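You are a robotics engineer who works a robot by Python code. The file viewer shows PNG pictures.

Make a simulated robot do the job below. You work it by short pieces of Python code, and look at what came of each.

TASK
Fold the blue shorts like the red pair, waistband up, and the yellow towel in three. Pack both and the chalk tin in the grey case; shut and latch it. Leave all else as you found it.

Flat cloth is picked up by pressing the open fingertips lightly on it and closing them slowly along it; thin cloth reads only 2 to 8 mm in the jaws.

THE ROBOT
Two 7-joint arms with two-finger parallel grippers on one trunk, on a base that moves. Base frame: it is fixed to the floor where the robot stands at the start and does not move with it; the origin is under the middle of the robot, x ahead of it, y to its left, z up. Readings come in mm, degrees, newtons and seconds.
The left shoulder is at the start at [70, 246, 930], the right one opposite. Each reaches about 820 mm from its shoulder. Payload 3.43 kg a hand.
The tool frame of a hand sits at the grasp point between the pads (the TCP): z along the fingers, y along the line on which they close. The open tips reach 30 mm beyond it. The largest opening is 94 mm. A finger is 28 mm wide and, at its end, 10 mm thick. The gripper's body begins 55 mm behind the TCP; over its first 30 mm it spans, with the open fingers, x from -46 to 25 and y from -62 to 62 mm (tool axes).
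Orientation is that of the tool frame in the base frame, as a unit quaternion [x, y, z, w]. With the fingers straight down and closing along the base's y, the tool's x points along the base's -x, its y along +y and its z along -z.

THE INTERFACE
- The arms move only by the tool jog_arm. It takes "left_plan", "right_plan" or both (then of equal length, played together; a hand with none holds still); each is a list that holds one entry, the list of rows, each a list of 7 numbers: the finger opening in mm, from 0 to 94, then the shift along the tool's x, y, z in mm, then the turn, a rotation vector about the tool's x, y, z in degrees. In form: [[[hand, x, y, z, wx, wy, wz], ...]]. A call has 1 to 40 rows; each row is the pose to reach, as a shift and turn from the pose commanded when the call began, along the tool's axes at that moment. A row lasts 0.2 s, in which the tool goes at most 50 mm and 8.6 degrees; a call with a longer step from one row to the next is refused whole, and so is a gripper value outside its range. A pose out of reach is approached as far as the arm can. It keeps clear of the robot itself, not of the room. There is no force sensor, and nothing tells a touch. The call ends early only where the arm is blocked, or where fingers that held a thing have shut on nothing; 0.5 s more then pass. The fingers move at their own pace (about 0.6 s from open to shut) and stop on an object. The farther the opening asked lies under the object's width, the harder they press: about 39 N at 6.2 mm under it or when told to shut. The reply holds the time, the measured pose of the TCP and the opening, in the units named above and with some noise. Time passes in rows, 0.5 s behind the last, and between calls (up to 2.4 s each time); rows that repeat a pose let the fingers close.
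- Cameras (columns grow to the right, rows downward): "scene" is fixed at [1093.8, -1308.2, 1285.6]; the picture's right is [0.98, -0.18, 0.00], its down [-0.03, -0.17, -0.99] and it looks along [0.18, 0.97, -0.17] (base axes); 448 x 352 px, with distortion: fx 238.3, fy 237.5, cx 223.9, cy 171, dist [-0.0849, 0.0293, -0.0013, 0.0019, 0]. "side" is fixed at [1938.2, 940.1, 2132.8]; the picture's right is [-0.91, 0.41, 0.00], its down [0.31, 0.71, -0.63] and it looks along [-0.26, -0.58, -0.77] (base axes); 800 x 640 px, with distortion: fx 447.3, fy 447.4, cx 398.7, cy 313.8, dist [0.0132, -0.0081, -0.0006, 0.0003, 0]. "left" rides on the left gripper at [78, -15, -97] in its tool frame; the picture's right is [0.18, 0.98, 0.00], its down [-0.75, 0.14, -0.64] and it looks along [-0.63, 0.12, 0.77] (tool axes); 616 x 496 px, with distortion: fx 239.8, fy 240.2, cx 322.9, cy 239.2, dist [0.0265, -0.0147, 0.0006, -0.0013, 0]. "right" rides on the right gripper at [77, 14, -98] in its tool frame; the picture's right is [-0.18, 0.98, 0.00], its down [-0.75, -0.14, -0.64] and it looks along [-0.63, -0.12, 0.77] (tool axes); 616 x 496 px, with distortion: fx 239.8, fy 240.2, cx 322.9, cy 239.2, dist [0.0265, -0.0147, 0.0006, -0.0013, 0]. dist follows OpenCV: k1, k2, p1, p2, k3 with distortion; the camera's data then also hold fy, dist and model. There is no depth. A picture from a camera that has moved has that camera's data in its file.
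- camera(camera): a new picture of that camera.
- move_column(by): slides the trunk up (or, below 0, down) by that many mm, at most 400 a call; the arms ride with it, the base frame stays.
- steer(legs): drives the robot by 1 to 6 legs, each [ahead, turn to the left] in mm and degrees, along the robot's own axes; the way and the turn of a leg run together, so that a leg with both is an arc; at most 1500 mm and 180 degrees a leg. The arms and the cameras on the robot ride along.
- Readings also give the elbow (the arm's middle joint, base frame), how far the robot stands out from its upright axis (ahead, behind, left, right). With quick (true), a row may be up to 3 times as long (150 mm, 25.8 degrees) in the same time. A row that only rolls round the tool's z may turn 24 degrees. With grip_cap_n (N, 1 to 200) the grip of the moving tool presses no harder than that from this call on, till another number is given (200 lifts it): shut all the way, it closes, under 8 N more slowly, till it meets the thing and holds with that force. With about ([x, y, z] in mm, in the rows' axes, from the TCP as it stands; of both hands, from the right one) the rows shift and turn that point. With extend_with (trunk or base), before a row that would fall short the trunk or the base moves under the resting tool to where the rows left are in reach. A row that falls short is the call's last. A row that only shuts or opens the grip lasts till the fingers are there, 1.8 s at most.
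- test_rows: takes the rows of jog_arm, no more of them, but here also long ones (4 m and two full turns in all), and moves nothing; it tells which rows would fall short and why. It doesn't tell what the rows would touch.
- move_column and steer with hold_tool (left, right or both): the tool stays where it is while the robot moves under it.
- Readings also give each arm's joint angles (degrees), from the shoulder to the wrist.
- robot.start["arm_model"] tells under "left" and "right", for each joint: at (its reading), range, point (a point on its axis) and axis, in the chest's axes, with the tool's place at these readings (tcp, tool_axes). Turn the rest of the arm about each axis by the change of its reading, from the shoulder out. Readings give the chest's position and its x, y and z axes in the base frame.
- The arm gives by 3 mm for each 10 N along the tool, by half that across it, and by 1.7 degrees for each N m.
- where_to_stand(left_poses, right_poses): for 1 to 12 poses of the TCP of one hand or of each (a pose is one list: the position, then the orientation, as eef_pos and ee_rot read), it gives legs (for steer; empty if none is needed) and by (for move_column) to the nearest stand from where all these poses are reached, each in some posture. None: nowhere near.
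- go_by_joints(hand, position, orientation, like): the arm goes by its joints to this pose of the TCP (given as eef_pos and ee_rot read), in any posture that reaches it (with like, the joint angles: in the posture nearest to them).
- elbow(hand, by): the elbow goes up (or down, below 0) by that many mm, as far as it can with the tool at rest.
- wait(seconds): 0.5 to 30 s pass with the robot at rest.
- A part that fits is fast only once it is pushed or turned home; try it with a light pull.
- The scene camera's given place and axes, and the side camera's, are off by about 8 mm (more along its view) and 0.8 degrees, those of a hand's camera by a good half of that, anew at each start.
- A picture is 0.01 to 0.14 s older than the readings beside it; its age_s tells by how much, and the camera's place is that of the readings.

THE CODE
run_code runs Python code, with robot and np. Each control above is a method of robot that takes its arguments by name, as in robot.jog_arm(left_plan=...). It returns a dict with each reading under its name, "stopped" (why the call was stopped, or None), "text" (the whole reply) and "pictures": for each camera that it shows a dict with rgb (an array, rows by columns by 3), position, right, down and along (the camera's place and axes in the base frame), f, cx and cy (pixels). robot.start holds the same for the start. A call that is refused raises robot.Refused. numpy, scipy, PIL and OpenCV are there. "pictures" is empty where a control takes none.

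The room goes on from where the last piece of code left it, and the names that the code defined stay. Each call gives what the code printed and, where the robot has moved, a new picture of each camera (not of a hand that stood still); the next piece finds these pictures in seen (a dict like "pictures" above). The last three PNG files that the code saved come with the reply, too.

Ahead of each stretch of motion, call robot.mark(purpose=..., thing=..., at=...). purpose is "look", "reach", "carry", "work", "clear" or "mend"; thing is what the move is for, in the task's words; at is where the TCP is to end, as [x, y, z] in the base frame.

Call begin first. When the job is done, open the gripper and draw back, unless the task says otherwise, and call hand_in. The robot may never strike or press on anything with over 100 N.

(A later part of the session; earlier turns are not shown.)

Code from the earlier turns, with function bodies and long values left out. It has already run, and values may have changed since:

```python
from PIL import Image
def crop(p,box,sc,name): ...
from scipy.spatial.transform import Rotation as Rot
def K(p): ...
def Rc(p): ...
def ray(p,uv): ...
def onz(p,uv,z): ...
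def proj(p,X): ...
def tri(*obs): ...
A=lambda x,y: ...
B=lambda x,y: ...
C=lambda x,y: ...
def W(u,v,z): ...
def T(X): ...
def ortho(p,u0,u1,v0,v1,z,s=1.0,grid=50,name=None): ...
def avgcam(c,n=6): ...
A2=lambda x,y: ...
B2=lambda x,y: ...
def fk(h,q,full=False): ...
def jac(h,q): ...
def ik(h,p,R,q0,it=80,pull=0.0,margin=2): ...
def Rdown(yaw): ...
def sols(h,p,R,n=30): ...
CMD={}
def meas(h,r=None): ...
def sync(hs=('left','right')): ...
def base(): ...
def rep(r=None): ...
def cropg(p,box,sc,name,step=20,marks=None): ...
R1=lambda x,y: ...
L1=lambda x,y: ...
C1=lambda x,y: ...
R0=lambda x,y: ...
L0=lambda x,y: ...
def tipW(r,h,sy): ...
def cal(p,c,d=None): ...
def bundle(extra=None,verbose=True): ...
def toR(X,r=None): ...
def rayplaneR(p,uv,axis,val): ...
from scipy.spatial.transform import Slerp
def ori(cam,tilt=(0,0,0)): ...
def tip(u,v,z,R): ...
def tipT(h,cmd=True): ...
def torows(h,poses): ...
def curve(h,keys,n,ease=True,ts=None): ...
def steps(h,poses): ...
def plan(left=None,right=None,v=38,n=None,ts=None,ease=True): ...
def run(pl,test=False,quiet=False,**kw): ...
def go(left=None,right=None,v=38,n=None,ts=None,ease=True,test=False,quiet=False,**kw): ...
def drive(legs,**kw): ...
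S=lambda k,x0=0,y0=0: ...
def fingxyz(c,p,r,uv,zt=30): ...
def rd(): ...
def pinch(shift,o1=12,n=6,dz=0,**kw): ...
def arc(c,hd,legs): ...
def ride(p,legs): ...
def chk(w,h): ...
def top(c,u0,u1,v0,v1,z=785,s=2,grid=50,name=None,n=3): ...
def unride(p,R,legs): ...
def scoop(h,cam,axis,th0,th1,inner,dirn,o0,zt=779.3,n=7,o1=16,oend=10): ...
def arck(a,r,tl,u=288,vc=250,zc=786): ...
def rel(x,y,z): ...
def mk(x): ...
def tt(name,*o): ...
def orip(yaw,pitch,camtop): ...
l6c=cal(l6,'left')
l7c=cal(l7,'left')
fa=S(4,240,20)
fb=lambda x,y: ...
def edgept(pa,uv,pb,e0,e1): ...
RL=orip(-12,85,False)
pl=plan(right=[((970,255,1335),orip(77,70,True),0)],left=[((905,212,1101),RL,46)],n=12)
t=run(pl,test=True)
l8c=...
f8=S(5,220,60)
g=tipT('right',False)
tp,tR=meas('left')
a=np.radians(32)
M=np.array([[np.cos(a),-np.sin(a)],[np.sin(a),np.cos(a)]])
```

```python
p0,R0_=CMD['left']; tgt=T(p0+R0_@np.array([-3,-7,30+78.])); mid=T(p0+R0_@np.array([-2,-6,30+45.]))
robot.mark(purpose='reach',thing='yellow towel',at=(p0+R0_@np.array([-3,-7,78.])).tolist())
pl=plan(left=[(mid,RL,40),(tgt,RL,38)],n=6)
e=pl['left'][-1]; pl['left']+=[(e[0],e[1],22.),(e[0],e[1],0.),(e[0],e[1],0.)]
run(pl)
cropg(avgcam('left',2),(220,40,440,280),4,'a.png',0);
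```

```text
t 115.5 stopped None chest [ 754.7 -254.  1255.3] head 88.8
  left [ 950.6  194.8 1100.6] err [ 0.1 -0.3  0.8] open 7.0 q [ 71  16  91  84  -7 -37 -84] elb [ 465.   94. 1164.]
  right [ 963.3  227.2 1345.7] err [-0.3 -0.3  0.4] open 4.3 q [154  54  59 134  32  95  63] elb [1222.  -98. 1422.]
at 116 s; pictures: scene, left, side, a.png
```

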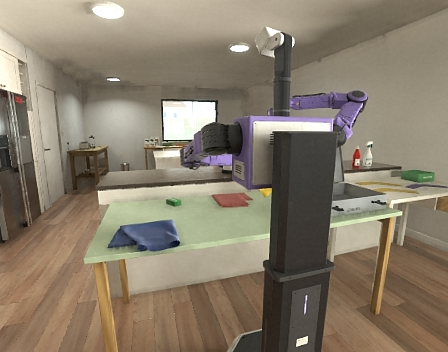

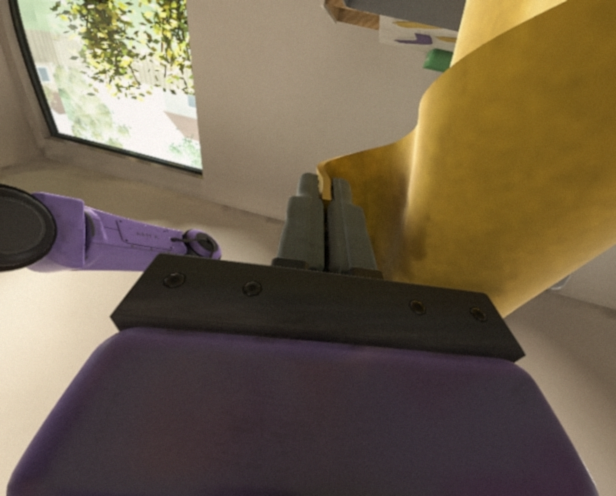

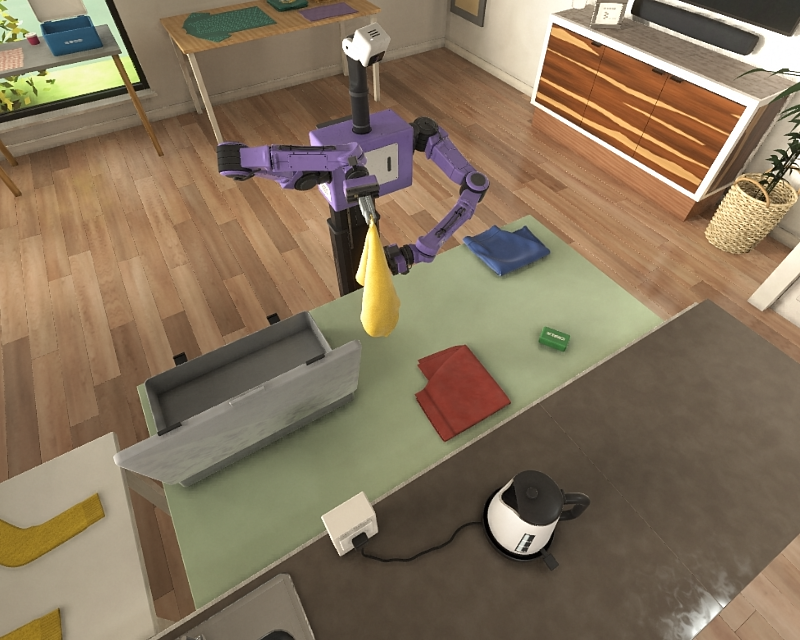

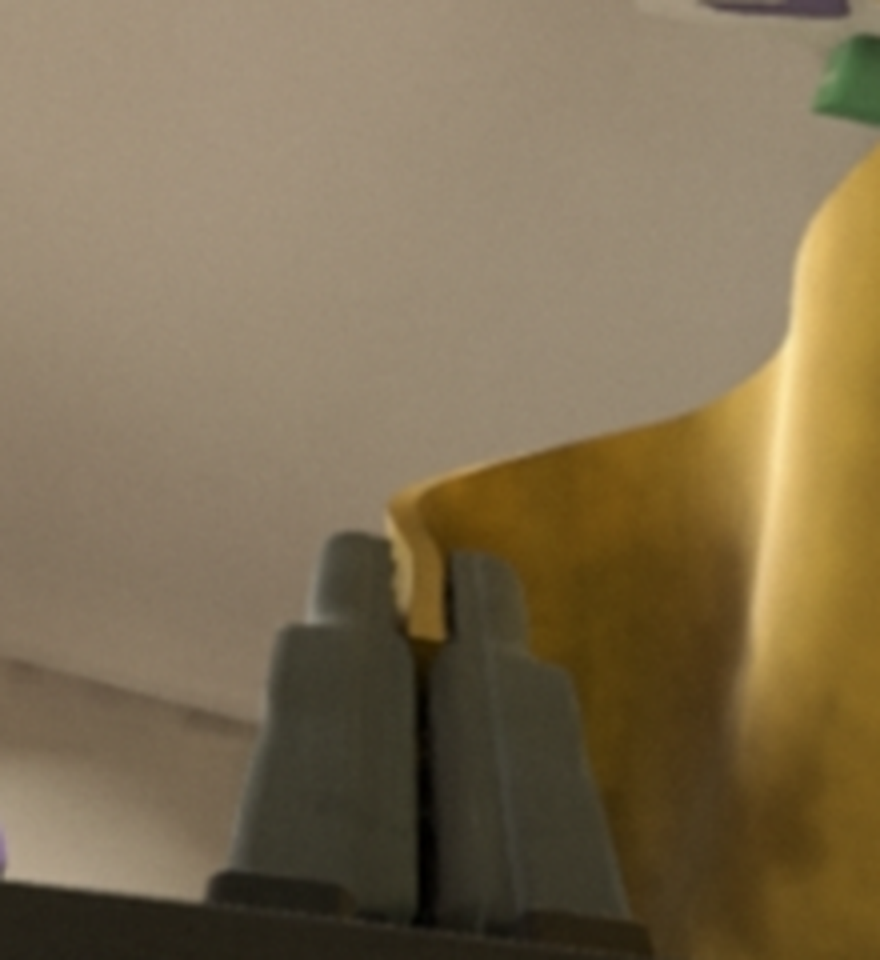

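```python
gr=tipT('right'); gl=tipT('left'); d0=(gl-gr); print(np.linalg.norm(d0)); d0/=np.linalg.norm(d0); d1=np.array([-1.,0,0])
RR1=ori(0,(15,0,0)); RL1=ori(180,(15,0,0))
sR=Slerp([0,1],Rot.from_matrix([CMD['right'][1],RR1])); sL=Slerp([0,1],Rot.from_matrix([CMD['left'][1],RL1]))
kr=[];kl=[]; om=np.arccos(d0@d1)
for f in(.2,.4,.6,.8,1):
    pr=gr+(np.array([905,170,1250])-gr)*np.array([f,f,f*f]); d=(np.sin((1-f)*om)*d0+np.sin(f*om)*d1)/np.sin(om)
    kr.append((pr,sR(f).as_matrix(),0)); kl.append((pr+d*(238 if f==1 else 232),sL(f).as_matrix(),0))
robot.mark(purpose='work',thing='yellow towel',at=W(667,162,1279).tolist())
pl=plan(left=kl,right=kr,ts=[1,2,3,4,5],n=19); print(steps('left',pl['left']),steps('right',pl['right']))
t=run(pl,test=True)
if 'every row' in t['text']:
    run(pl); cropg(avgcam('side',3),(320,150,500,350),5,'a.png',0)
```

```text
247.00817380175477
(np.float64(27.14383326347686), np.float64(5.349229291333674)) (np.float64(9.717845861729929), np.float64(5.695090465731527))
every row is in reach
t 120.3 stopped None chest [ 754.6 -254.  1253.8] head 88.8
  left [ 667.   162.1 1279.9] err [ 0.  -0.1  0.9] open 7.0 q [159  31  54 114 -22 -88  -1] elb [ 386.  -68. 1493.]
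  right [ 904.6  162.5 1279.2] err [-0.4  0.3  0.2] open 4.3 q [132  48  83 117  74 114 120] elb [1201.  -29. 1394.]
at 122 s; pictures: scene, right, left, side, a.png
```

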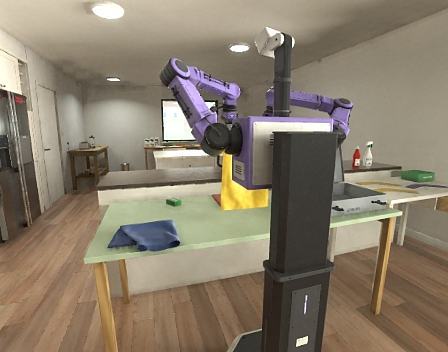

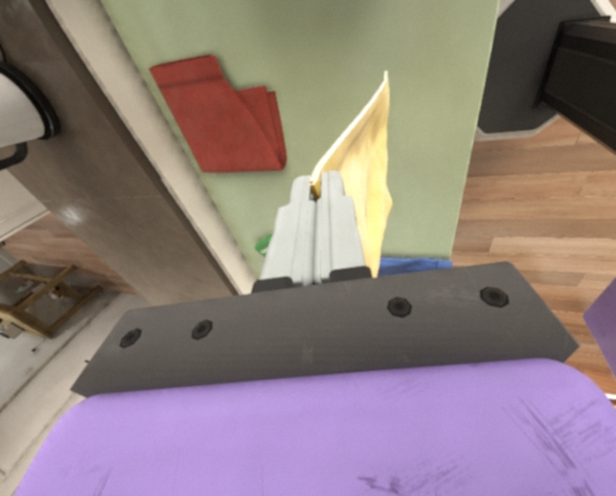

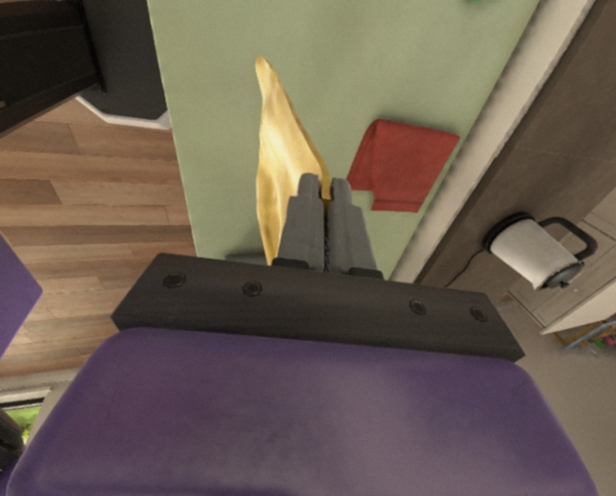

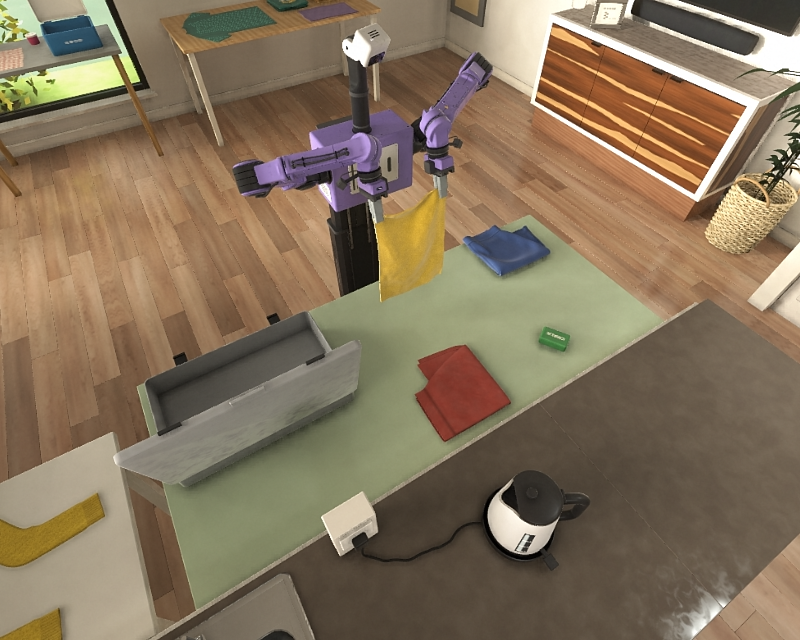

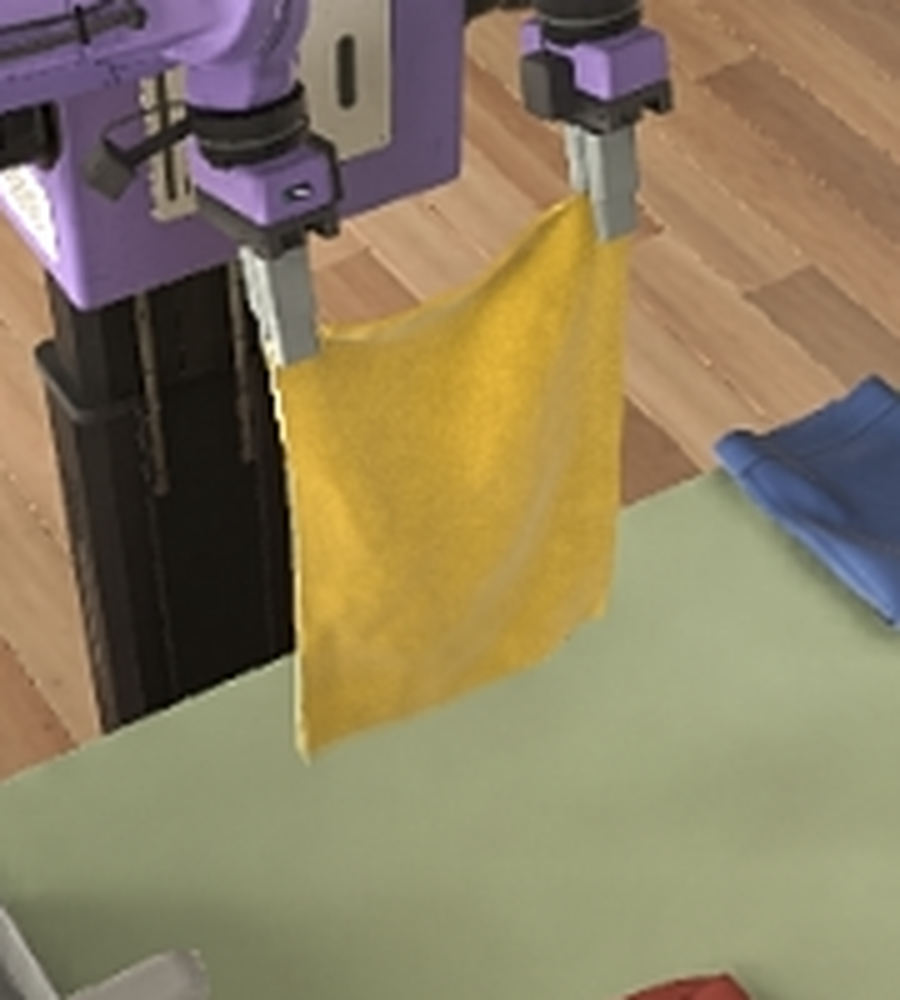

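```python
r9=cal(avgcam('right',3),'right'); l9=cal(avgcam('left',3),'left'); sd9=cal(avgcam('side',3),'side'); sc9=cal(avgcam('scene',3),'scene')
a=cropg(r9,(280,50,420,230),4,'a.png',0); b=cropg(l9,(230,40,370,220),4,'a.png',0); c=cropg(sc9,(205,140,295,230),8,'a.png',0)
Image.fromarray(np.hstack([a,b,c])).save('a.png')
fs=S(5,320,150)
br=tt('BR',(r9,(386,72)),(sd9,fs(308,762))); bl=tt('BL',(l9,(261,57)),(sd9,fs(604,615)),(sc9,(224,209.5)))
print(np.linalg.norm(br-bl))
```

```text
BR [906.2 159.4 853.4] [1.0, 1.0]
BL [639.9 158.5 869.4] [4.7, 5.6, 10.1]
266.8443415806387
at 123 s; pictures: a.png
```

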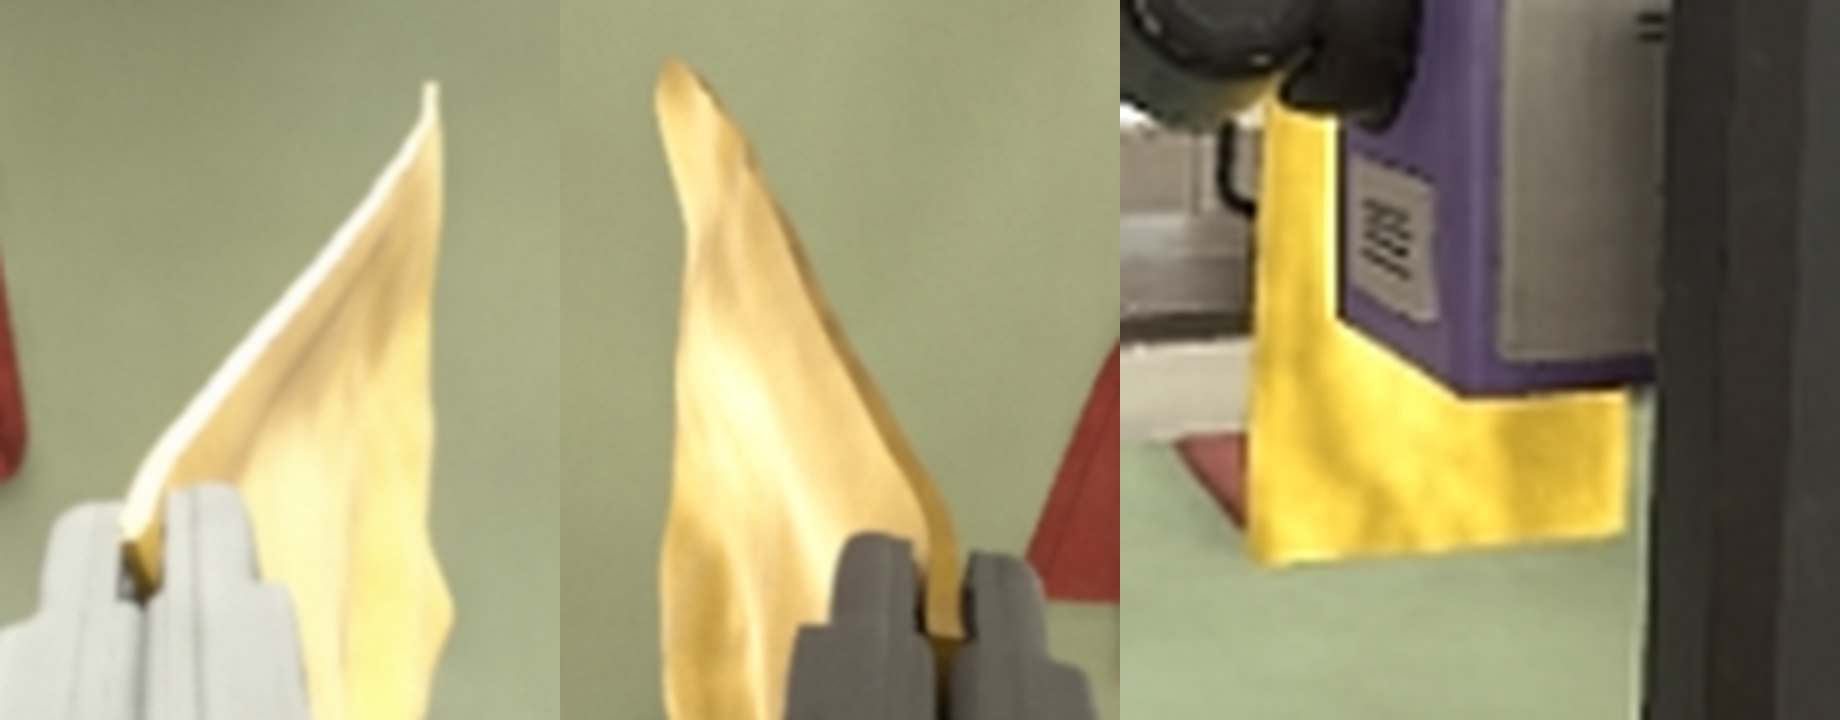

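```python
def both(keys,uL=645,uR=886,dzL=0,dvL=0):
    return dict(left=[((uL,v+dvL,z+dzL),ori(180,(t,0,0)),o) for v,z,t,o in keys],right=[((uR,v,z),ori(0,(t,0,0)),o) for v,z,t,o in keys])
robot.mark(purpose='work',thing='yellow towel',at=W(886,368,935).tolist())
K1=both([(100,1225,4,0),(72,1192,0,0),(100,1162,0,0),(200,1072,0,0),(320,955,0,0),(368,905,6,0)],dzL=-5)
pl=plan(**K1,ts=[3.5,6.5,9.5,14.5,20,23],n=26); print(steps('left',pl['left']))
t=run(pl,test=True)
if 'every row' in t['text']:
    run(pl); top('side',520,1020,-20,460,785,2,50,'a.png'); cropg(avgcam('scene',4),(190,150,300,240),10,'b.png',0)
```

```text
(np.float64(31.449901096803657), np.float64(3.0759878419452904))
every row is in reach
t 128.4 stopped None chest [ 754.5 -254.1 1254.3] head 88.8
  left [645.  364.6 930.4] err [ 0.  -0.3  0.6] open 7.0 q [ 98  15  51  66 -53 -66 -27] elb [ 462.  107. 1273.]
  right [886.  365.8 935.8] err [0.  0.9 1. ] open 4.3 q [ 87  19  71  63  70  79 111] elb [1077.   90. 1230.]
at 129 s; pictures: scene, right, left, side, a.png, b.png
```

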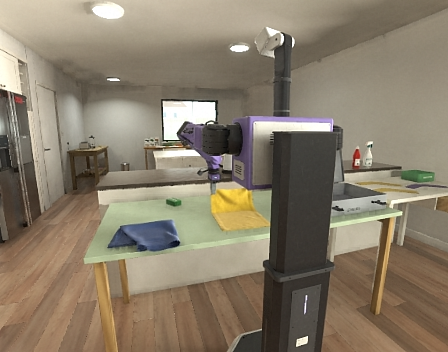

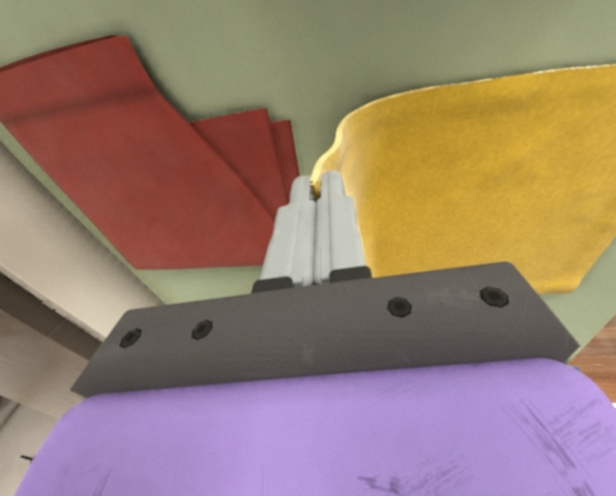

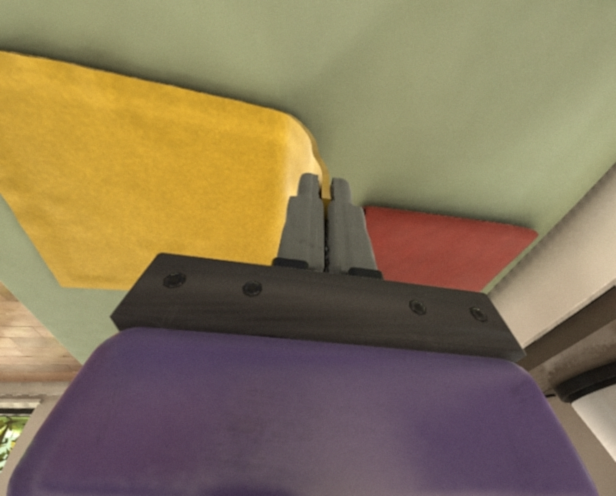

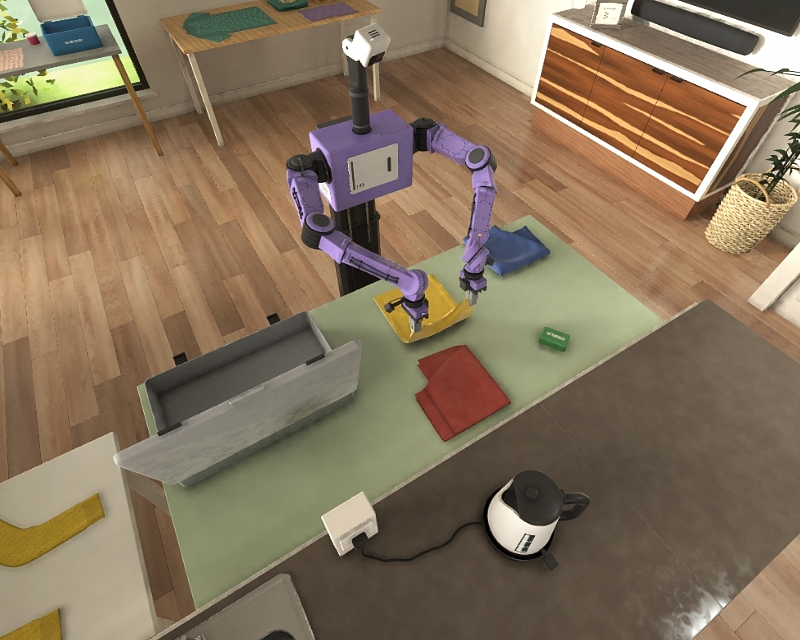

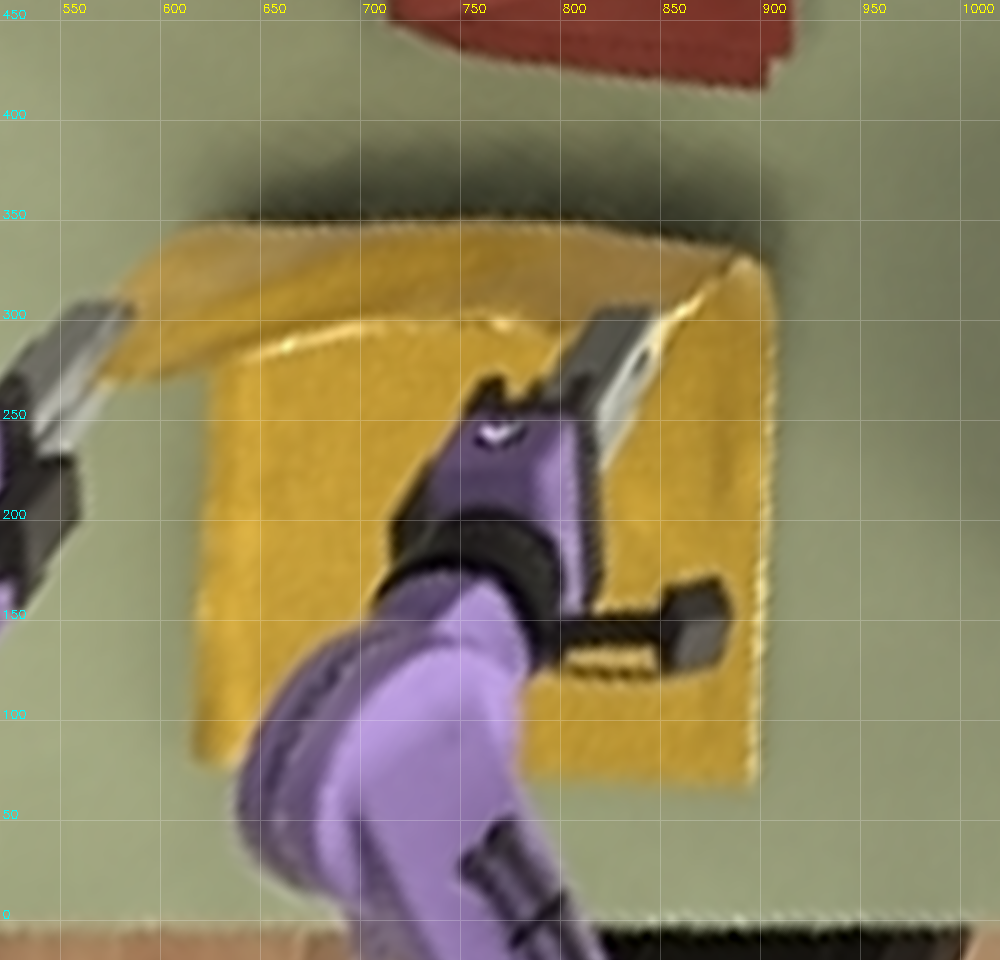

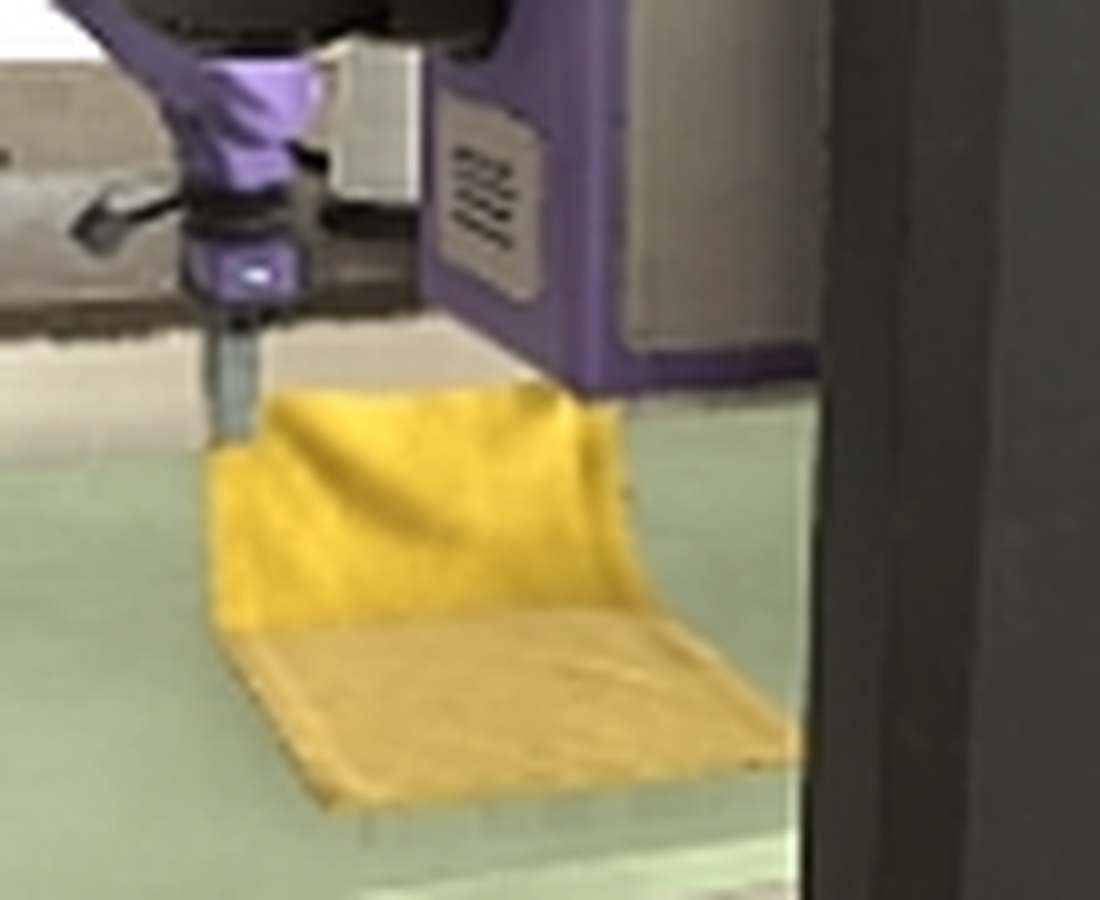

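```python
YT=-2.7; aT=np.radians(YT); eT=np.array([-np.sin(aT),np.cos(aT)]); eU=np.array([np.cos(aT),np.sin(aT)])
nL=np.array([617,79.]); nR=np.array([896,66.])
def tw(side,al,z,t,o,inset=16):
    p=(nL+eU*inset if side=='left' else nR-eU*inset)+eT*al
    return ((p[0],p[1],z),ori((180 if side=='left' else 0)+YT,(t*eU[0],t*eU[1],0)),o)
def twb(keys,dL=0,inset=16): return dict(left=[tw('left',a+dL,z,t,o,inset) for a,z,t,o in keys],right=[tw('right',a,z,t,o,inset) for a,z,t,o in keys])
robot.mark(purpose='work',thing='yellow towel',at=W(888,220,823).tolist())
pl=plan(**twb([(262,893,18,0),(222,863,32,0),(192,828,44,0),(176,804,50,0)],dL=2,inset=17),ts=[1,2.1,3.1,3.8],n=11)
t=run(pl,test=True)
if 'every row' in t['text']:
    run(pl); top('side',520,1020,-20,460,790,2,50,'a.png'); a=top('left',560,820,60,420,790,2.5,20); b=top('right',700,960,60,420,790,2.5,20); Image.fromarray(np.hstack([a,b])).save('b.png')
```

```text
every row is in reach
t 131.3 stopped None chest [ 754.4 -254.1 1254.4] head 88.8
  left [641.8 232.3 824.3] err [ 0.5 -0.8  1. ] open 6.6 q [  86   21   37  106 -152  -76   66] elb [ 428.   96. 1210.]
  right [885.2 220.5 824.3] err [-1.1  0.9  1. ] open 4.3 q [ 54  38  75 106 -29  82 172] elb [1164.    0. 1105.]
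at 131 s; pictures: scene, right, left, side, a.png, b.png
```

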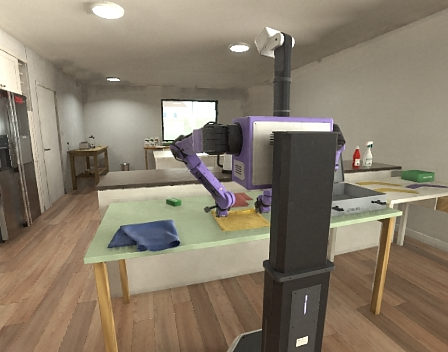

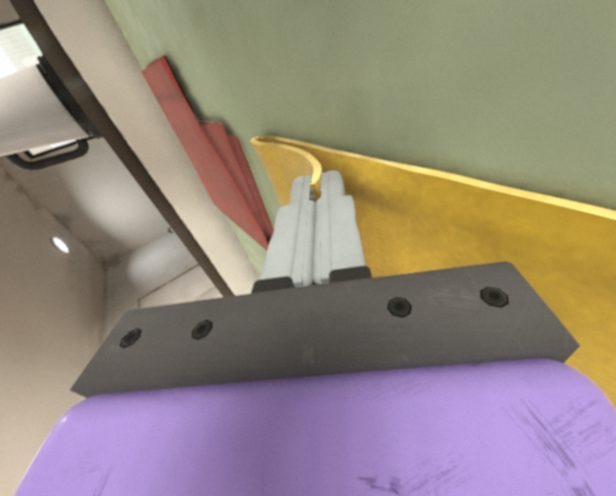

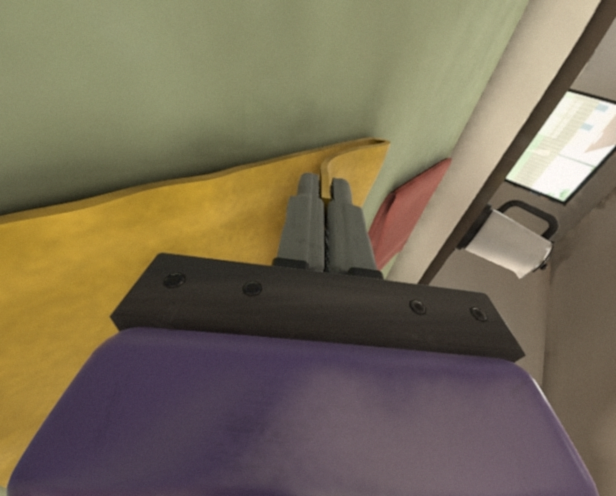

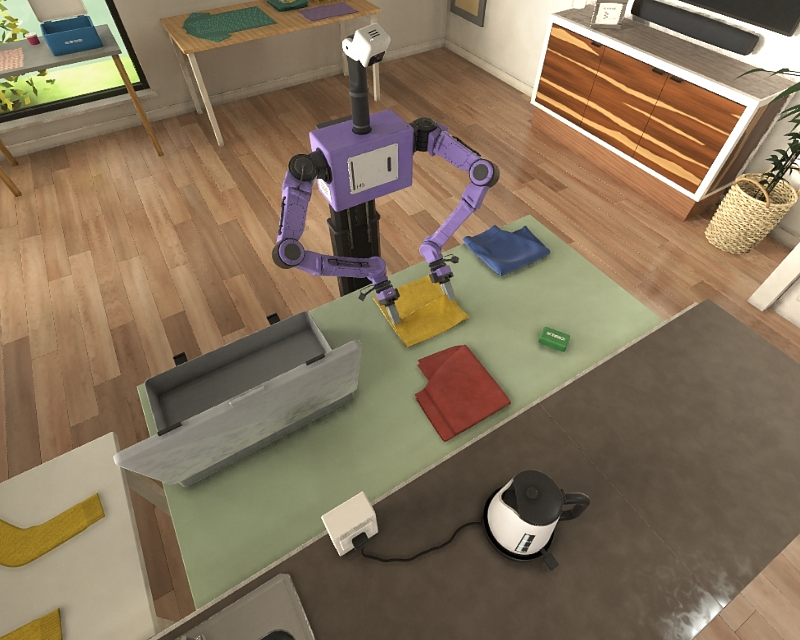

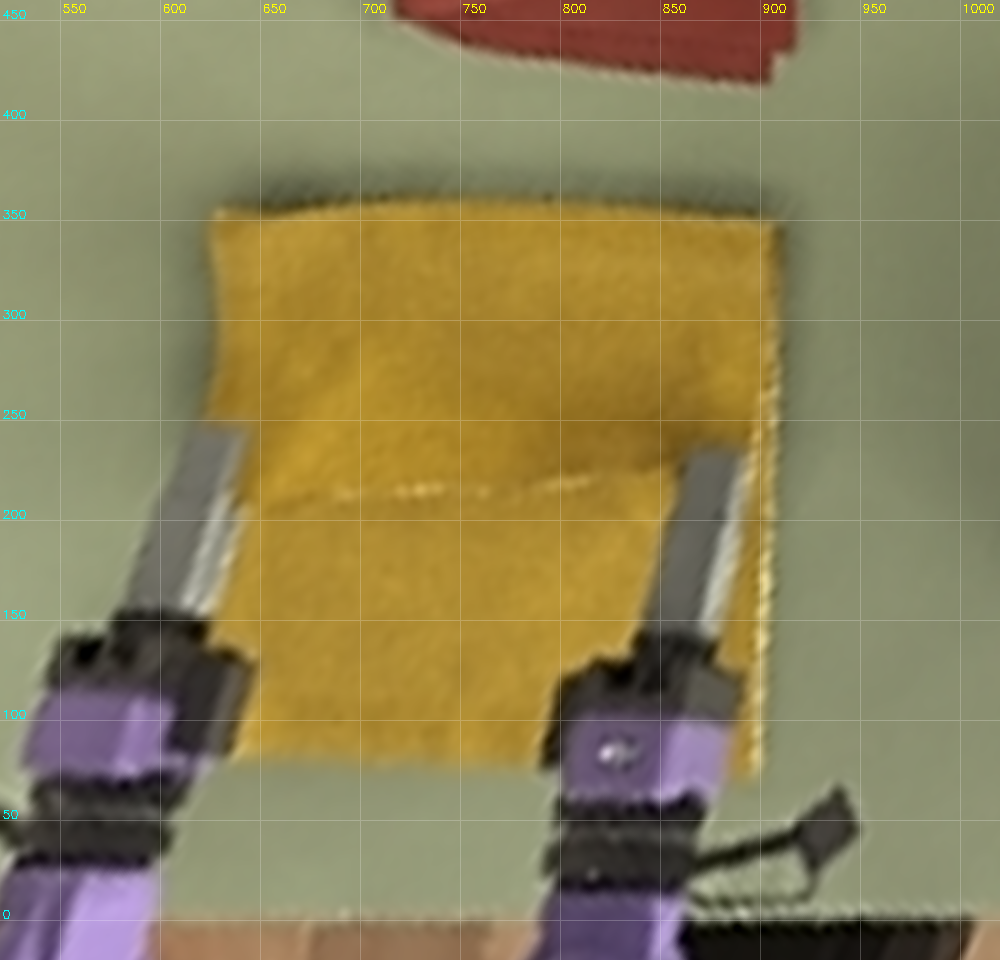

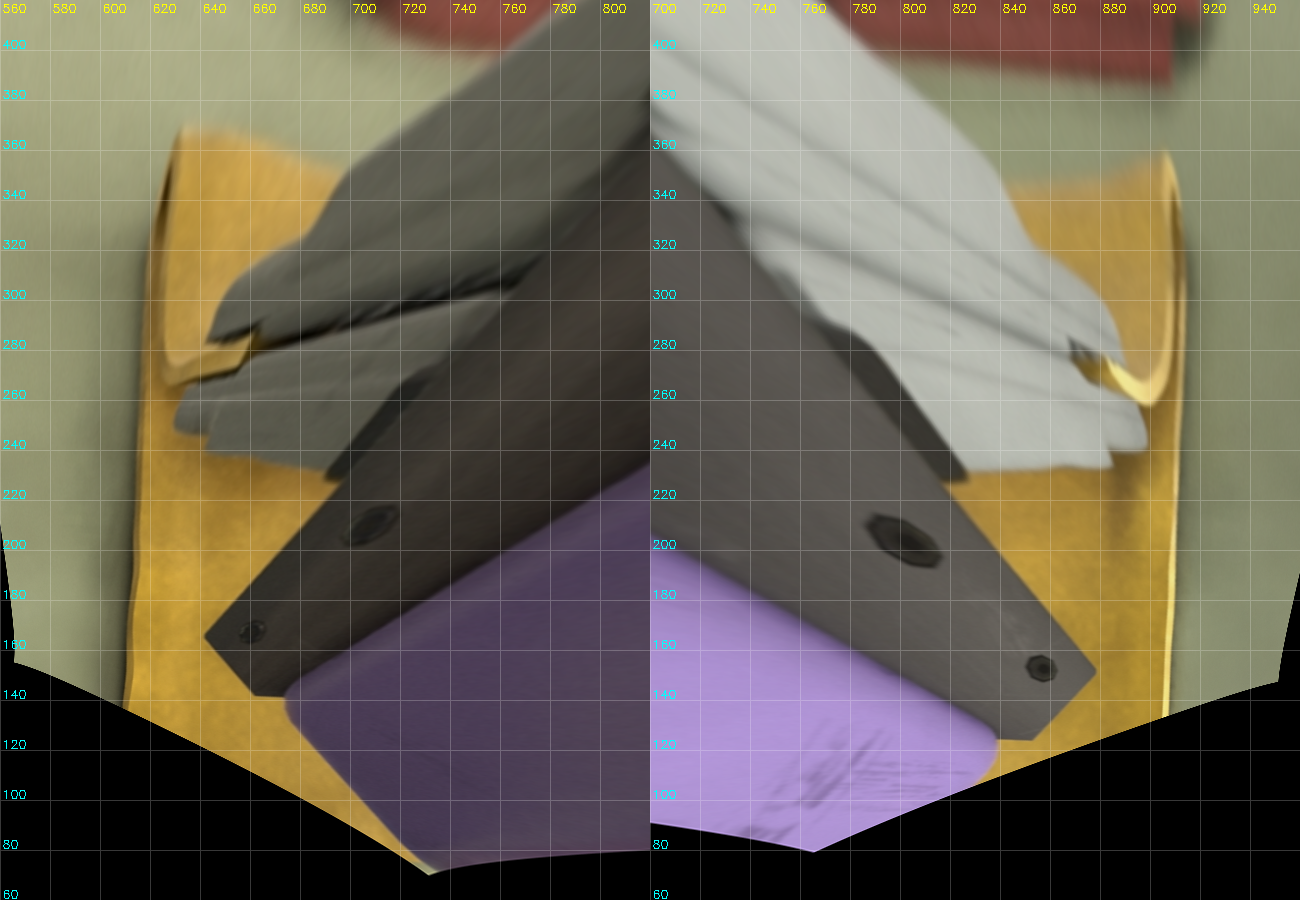

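```python
robot.mark(purpose='clear',thing='yellow towel',at=W(884,150,860).tolist())
pl=plan(**twb([(176,806,50,20),(146,820,48,24),(95,842,34,36)],dL=2,inset=17),ts=[2,4.5,7],n=7,ease=False)
t=run(pl,test=True); run(pl,quiet=True)
robot.mark(purpose='reach',thing='yellow towel',at=W(880,80,850).tolist())
pl=plan(**twb([(45,840,16,44),(17,820,5,44)],inset=19),n=7)
t=run(pl,test=True)
if 'every row' in t['text']:
    run(pl); top('side',520,1020,-20,460,788,2,50,'a.png'); a=top('left',560,760,20,300,785,3,20); b=top('right',760,960,20,300,785,3,20); Image.fromarray(np.hstack([a,b])).save('b.png')
```

```text
every row is in reach
every row is in reach
t 140.3 stopped None chest [ 754.6 -254.2 1254.1] head 88.8
  left [636.7  91.9 851.1] err [ 0.1 -0.6  1.2] open 44.1 q [ 102   25   37  122 -103  -52   28] elb [ 410.   93. 1288.]
  right [876.7  82.4 850.7] err [-1.   1.1  0.8] open 43.7 q [ 50  46  90 122  16  96 143] elb [1193.  -23. 1110.]
at 140 s; pictures: scene, right, left, side, a.png, b.png
```

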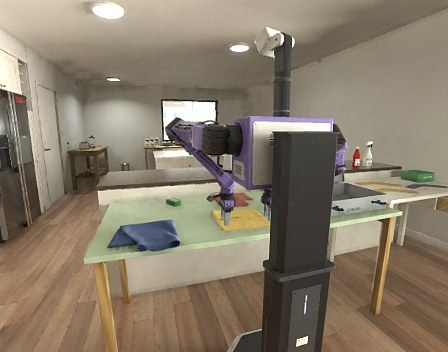

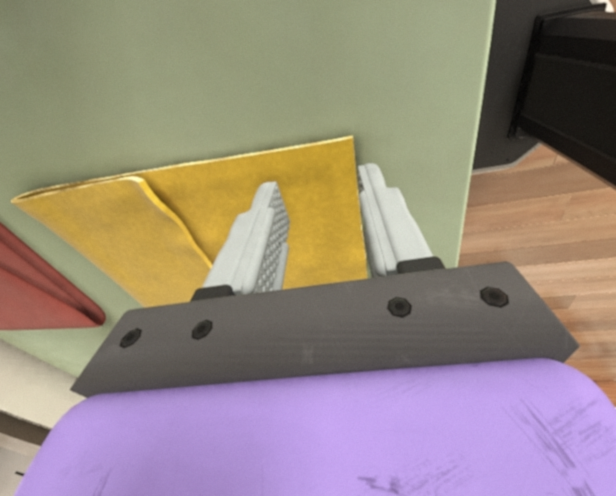

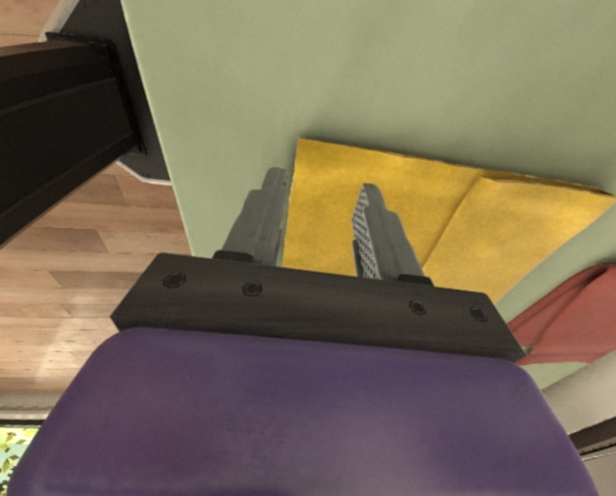

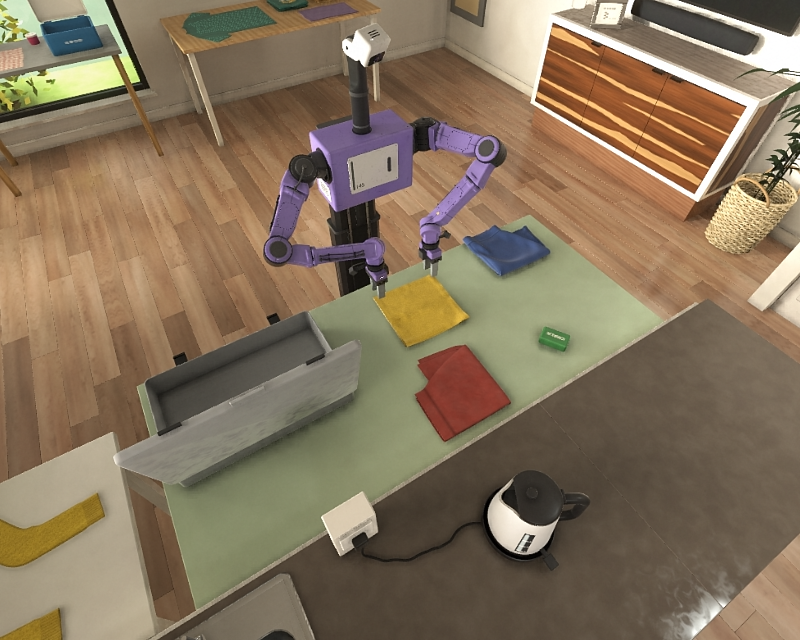

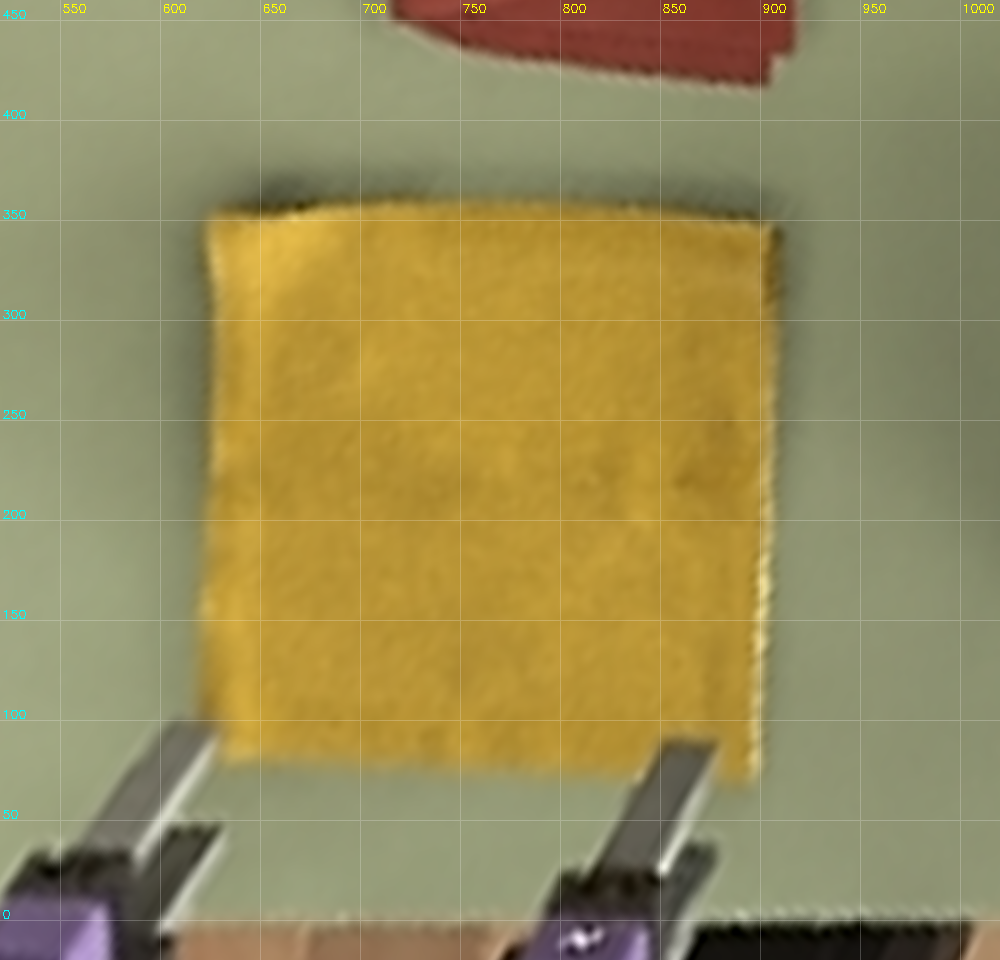

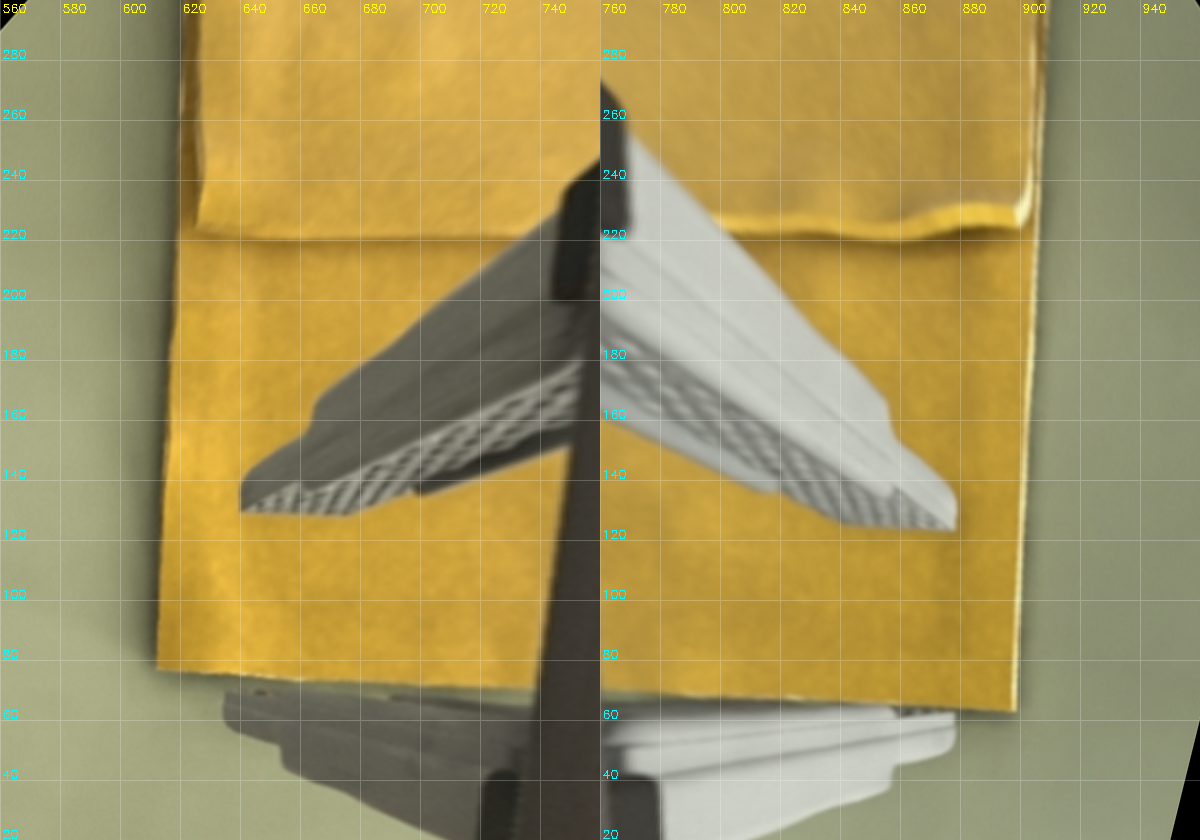

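```python
nL=np.array([614,77.]); nR=np.array([898,63.])
robot.mark(purpose='reach',thing='yellow towel',at=W(880,78,811).tolist())
go(**twb([(16,794,5,42),(16,781.0,5,42)],inset=19),n=5,ts=[1,1.9])
e=[tipT(h,False)[2]-781.0 for h in('left','right')]; print(e)
if all(0.6<x<5.5 for x in e):
    robot.mark(purpose='work',thing='yellow towel',at=W(880,90,811).tolist())
    pl={}
    for h,cam,p in(('left',180+YT,nL+eU*19),('right',YT,nR-eU*19)):
        pl[h]=scoop(h,cam,(eU[0],eU[1],0),5,18,p+eT*37,-eT,42,zt=779.6,n=6,o1=14,oend=6)
    run(pl)
```

```text
t 141.8 stopped None chest [ 754.3 -254.8 1254.3] head 88.8
  left [633.7  89.1 812.6] err [ 0.1 -0.3  1.7] open 40.6 q [  96   23   35  117 -109  -50   30] elb [ 419.   97. 1259.]
  right [878.   78.2 812.7] err [-1.6  0.9  1.8] open 43.7 q [ 46  44  88 117  14  91 144] elb [1187.  -30. 1096.]
[np.float64(1.7220743028791503), np.float64(1.8164800217749644)]
t 144.1 stopped None chest [ 754.6 -256.5 1254.7] head 88.8
  left [634.4  98.1 812.4] err [ 0.2 -2.8  3.3] open 4.3 q [  92   25   36  120 -128  -62   48] elb [ 409.   94. 1239.]
  right [878.9  86.7 812.3] err [-1.3 -2.   3.2] open 4.3 q [ 45  45  85 120  -2  90 152] elb [1189.  -36. 1093.]
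at 144 s; pictures: scene, right, left, side
```

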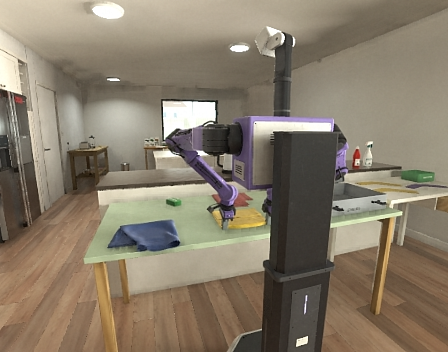

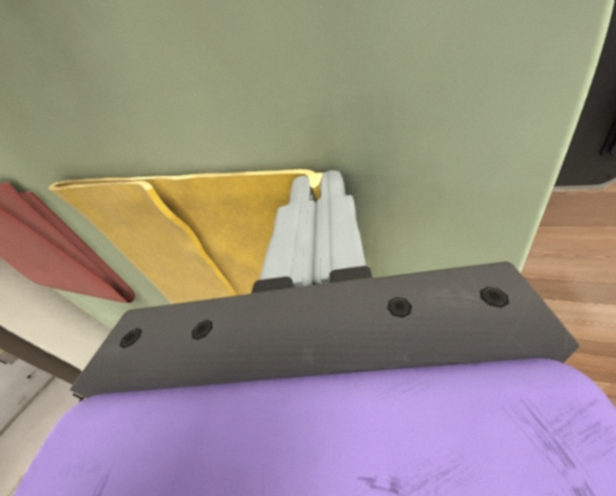

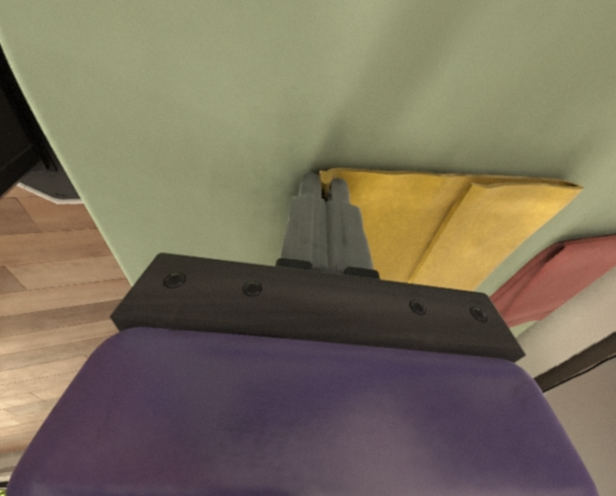

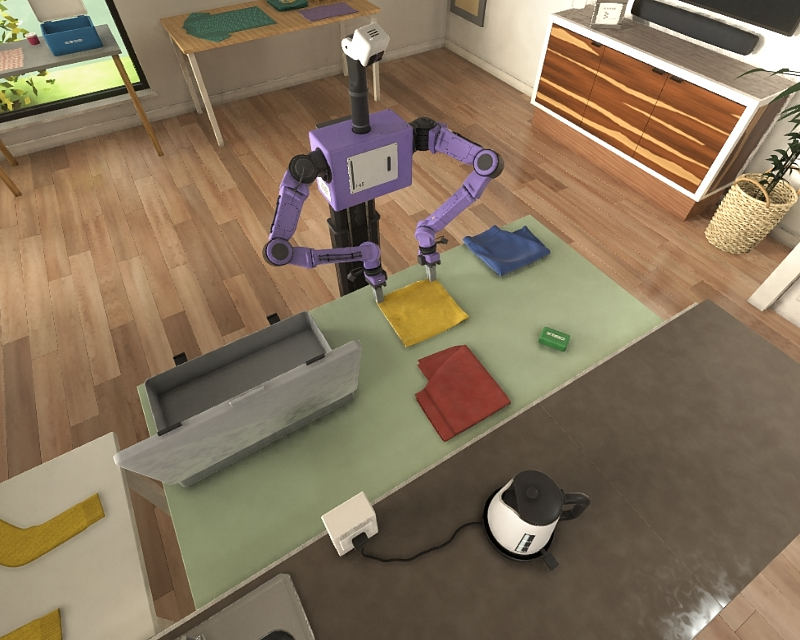

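```python
robot.mark(purpose='work',thing='yellow towel',at=W(890,305,833).tolist())
ks=[(138-r*np.cos(np.radians(a)),784+r*np.sin(np.radians(a)),t,0) for a,r,t in[(25,102,18),(58,100,12),(90,98,2),(122,97,-7),(148,97,-12)]]+[(232,804,-14,0)]
pl=plan(**twb(ks,inset=19),v=24)
t=run(pl,test=True)
if 'every row' in t['text']:
    run(pl); top('side',520,1020,60,460,795,2,50,'a.png'); a=top('left',560,760,140,400,795,3,20); b=top('right',760,960,140,400,795,3,20); Image.fromarray(np.hstack([a,b])).save('b.png')
```

```text
every row is in reach
t 148.3 stopped None chest [ 754.5 -254.3 1254.4] head 88.8
  left [644.4 314.2 834. ] err [ 0.1 -0.9  0.9] open 4.3 q [ 80   6  53  42 -35 -82 -38] elb [ 508.  104. 1188.]
  right [889.8 304.  833.7] err [-0.4  1.1  0.6] open 4.3 q [ 64  12  96  46  48 101  93] elb [1042.   69. 1129.]
at 148 s; pictures: scene, right, left, side, a.png, b.png
```

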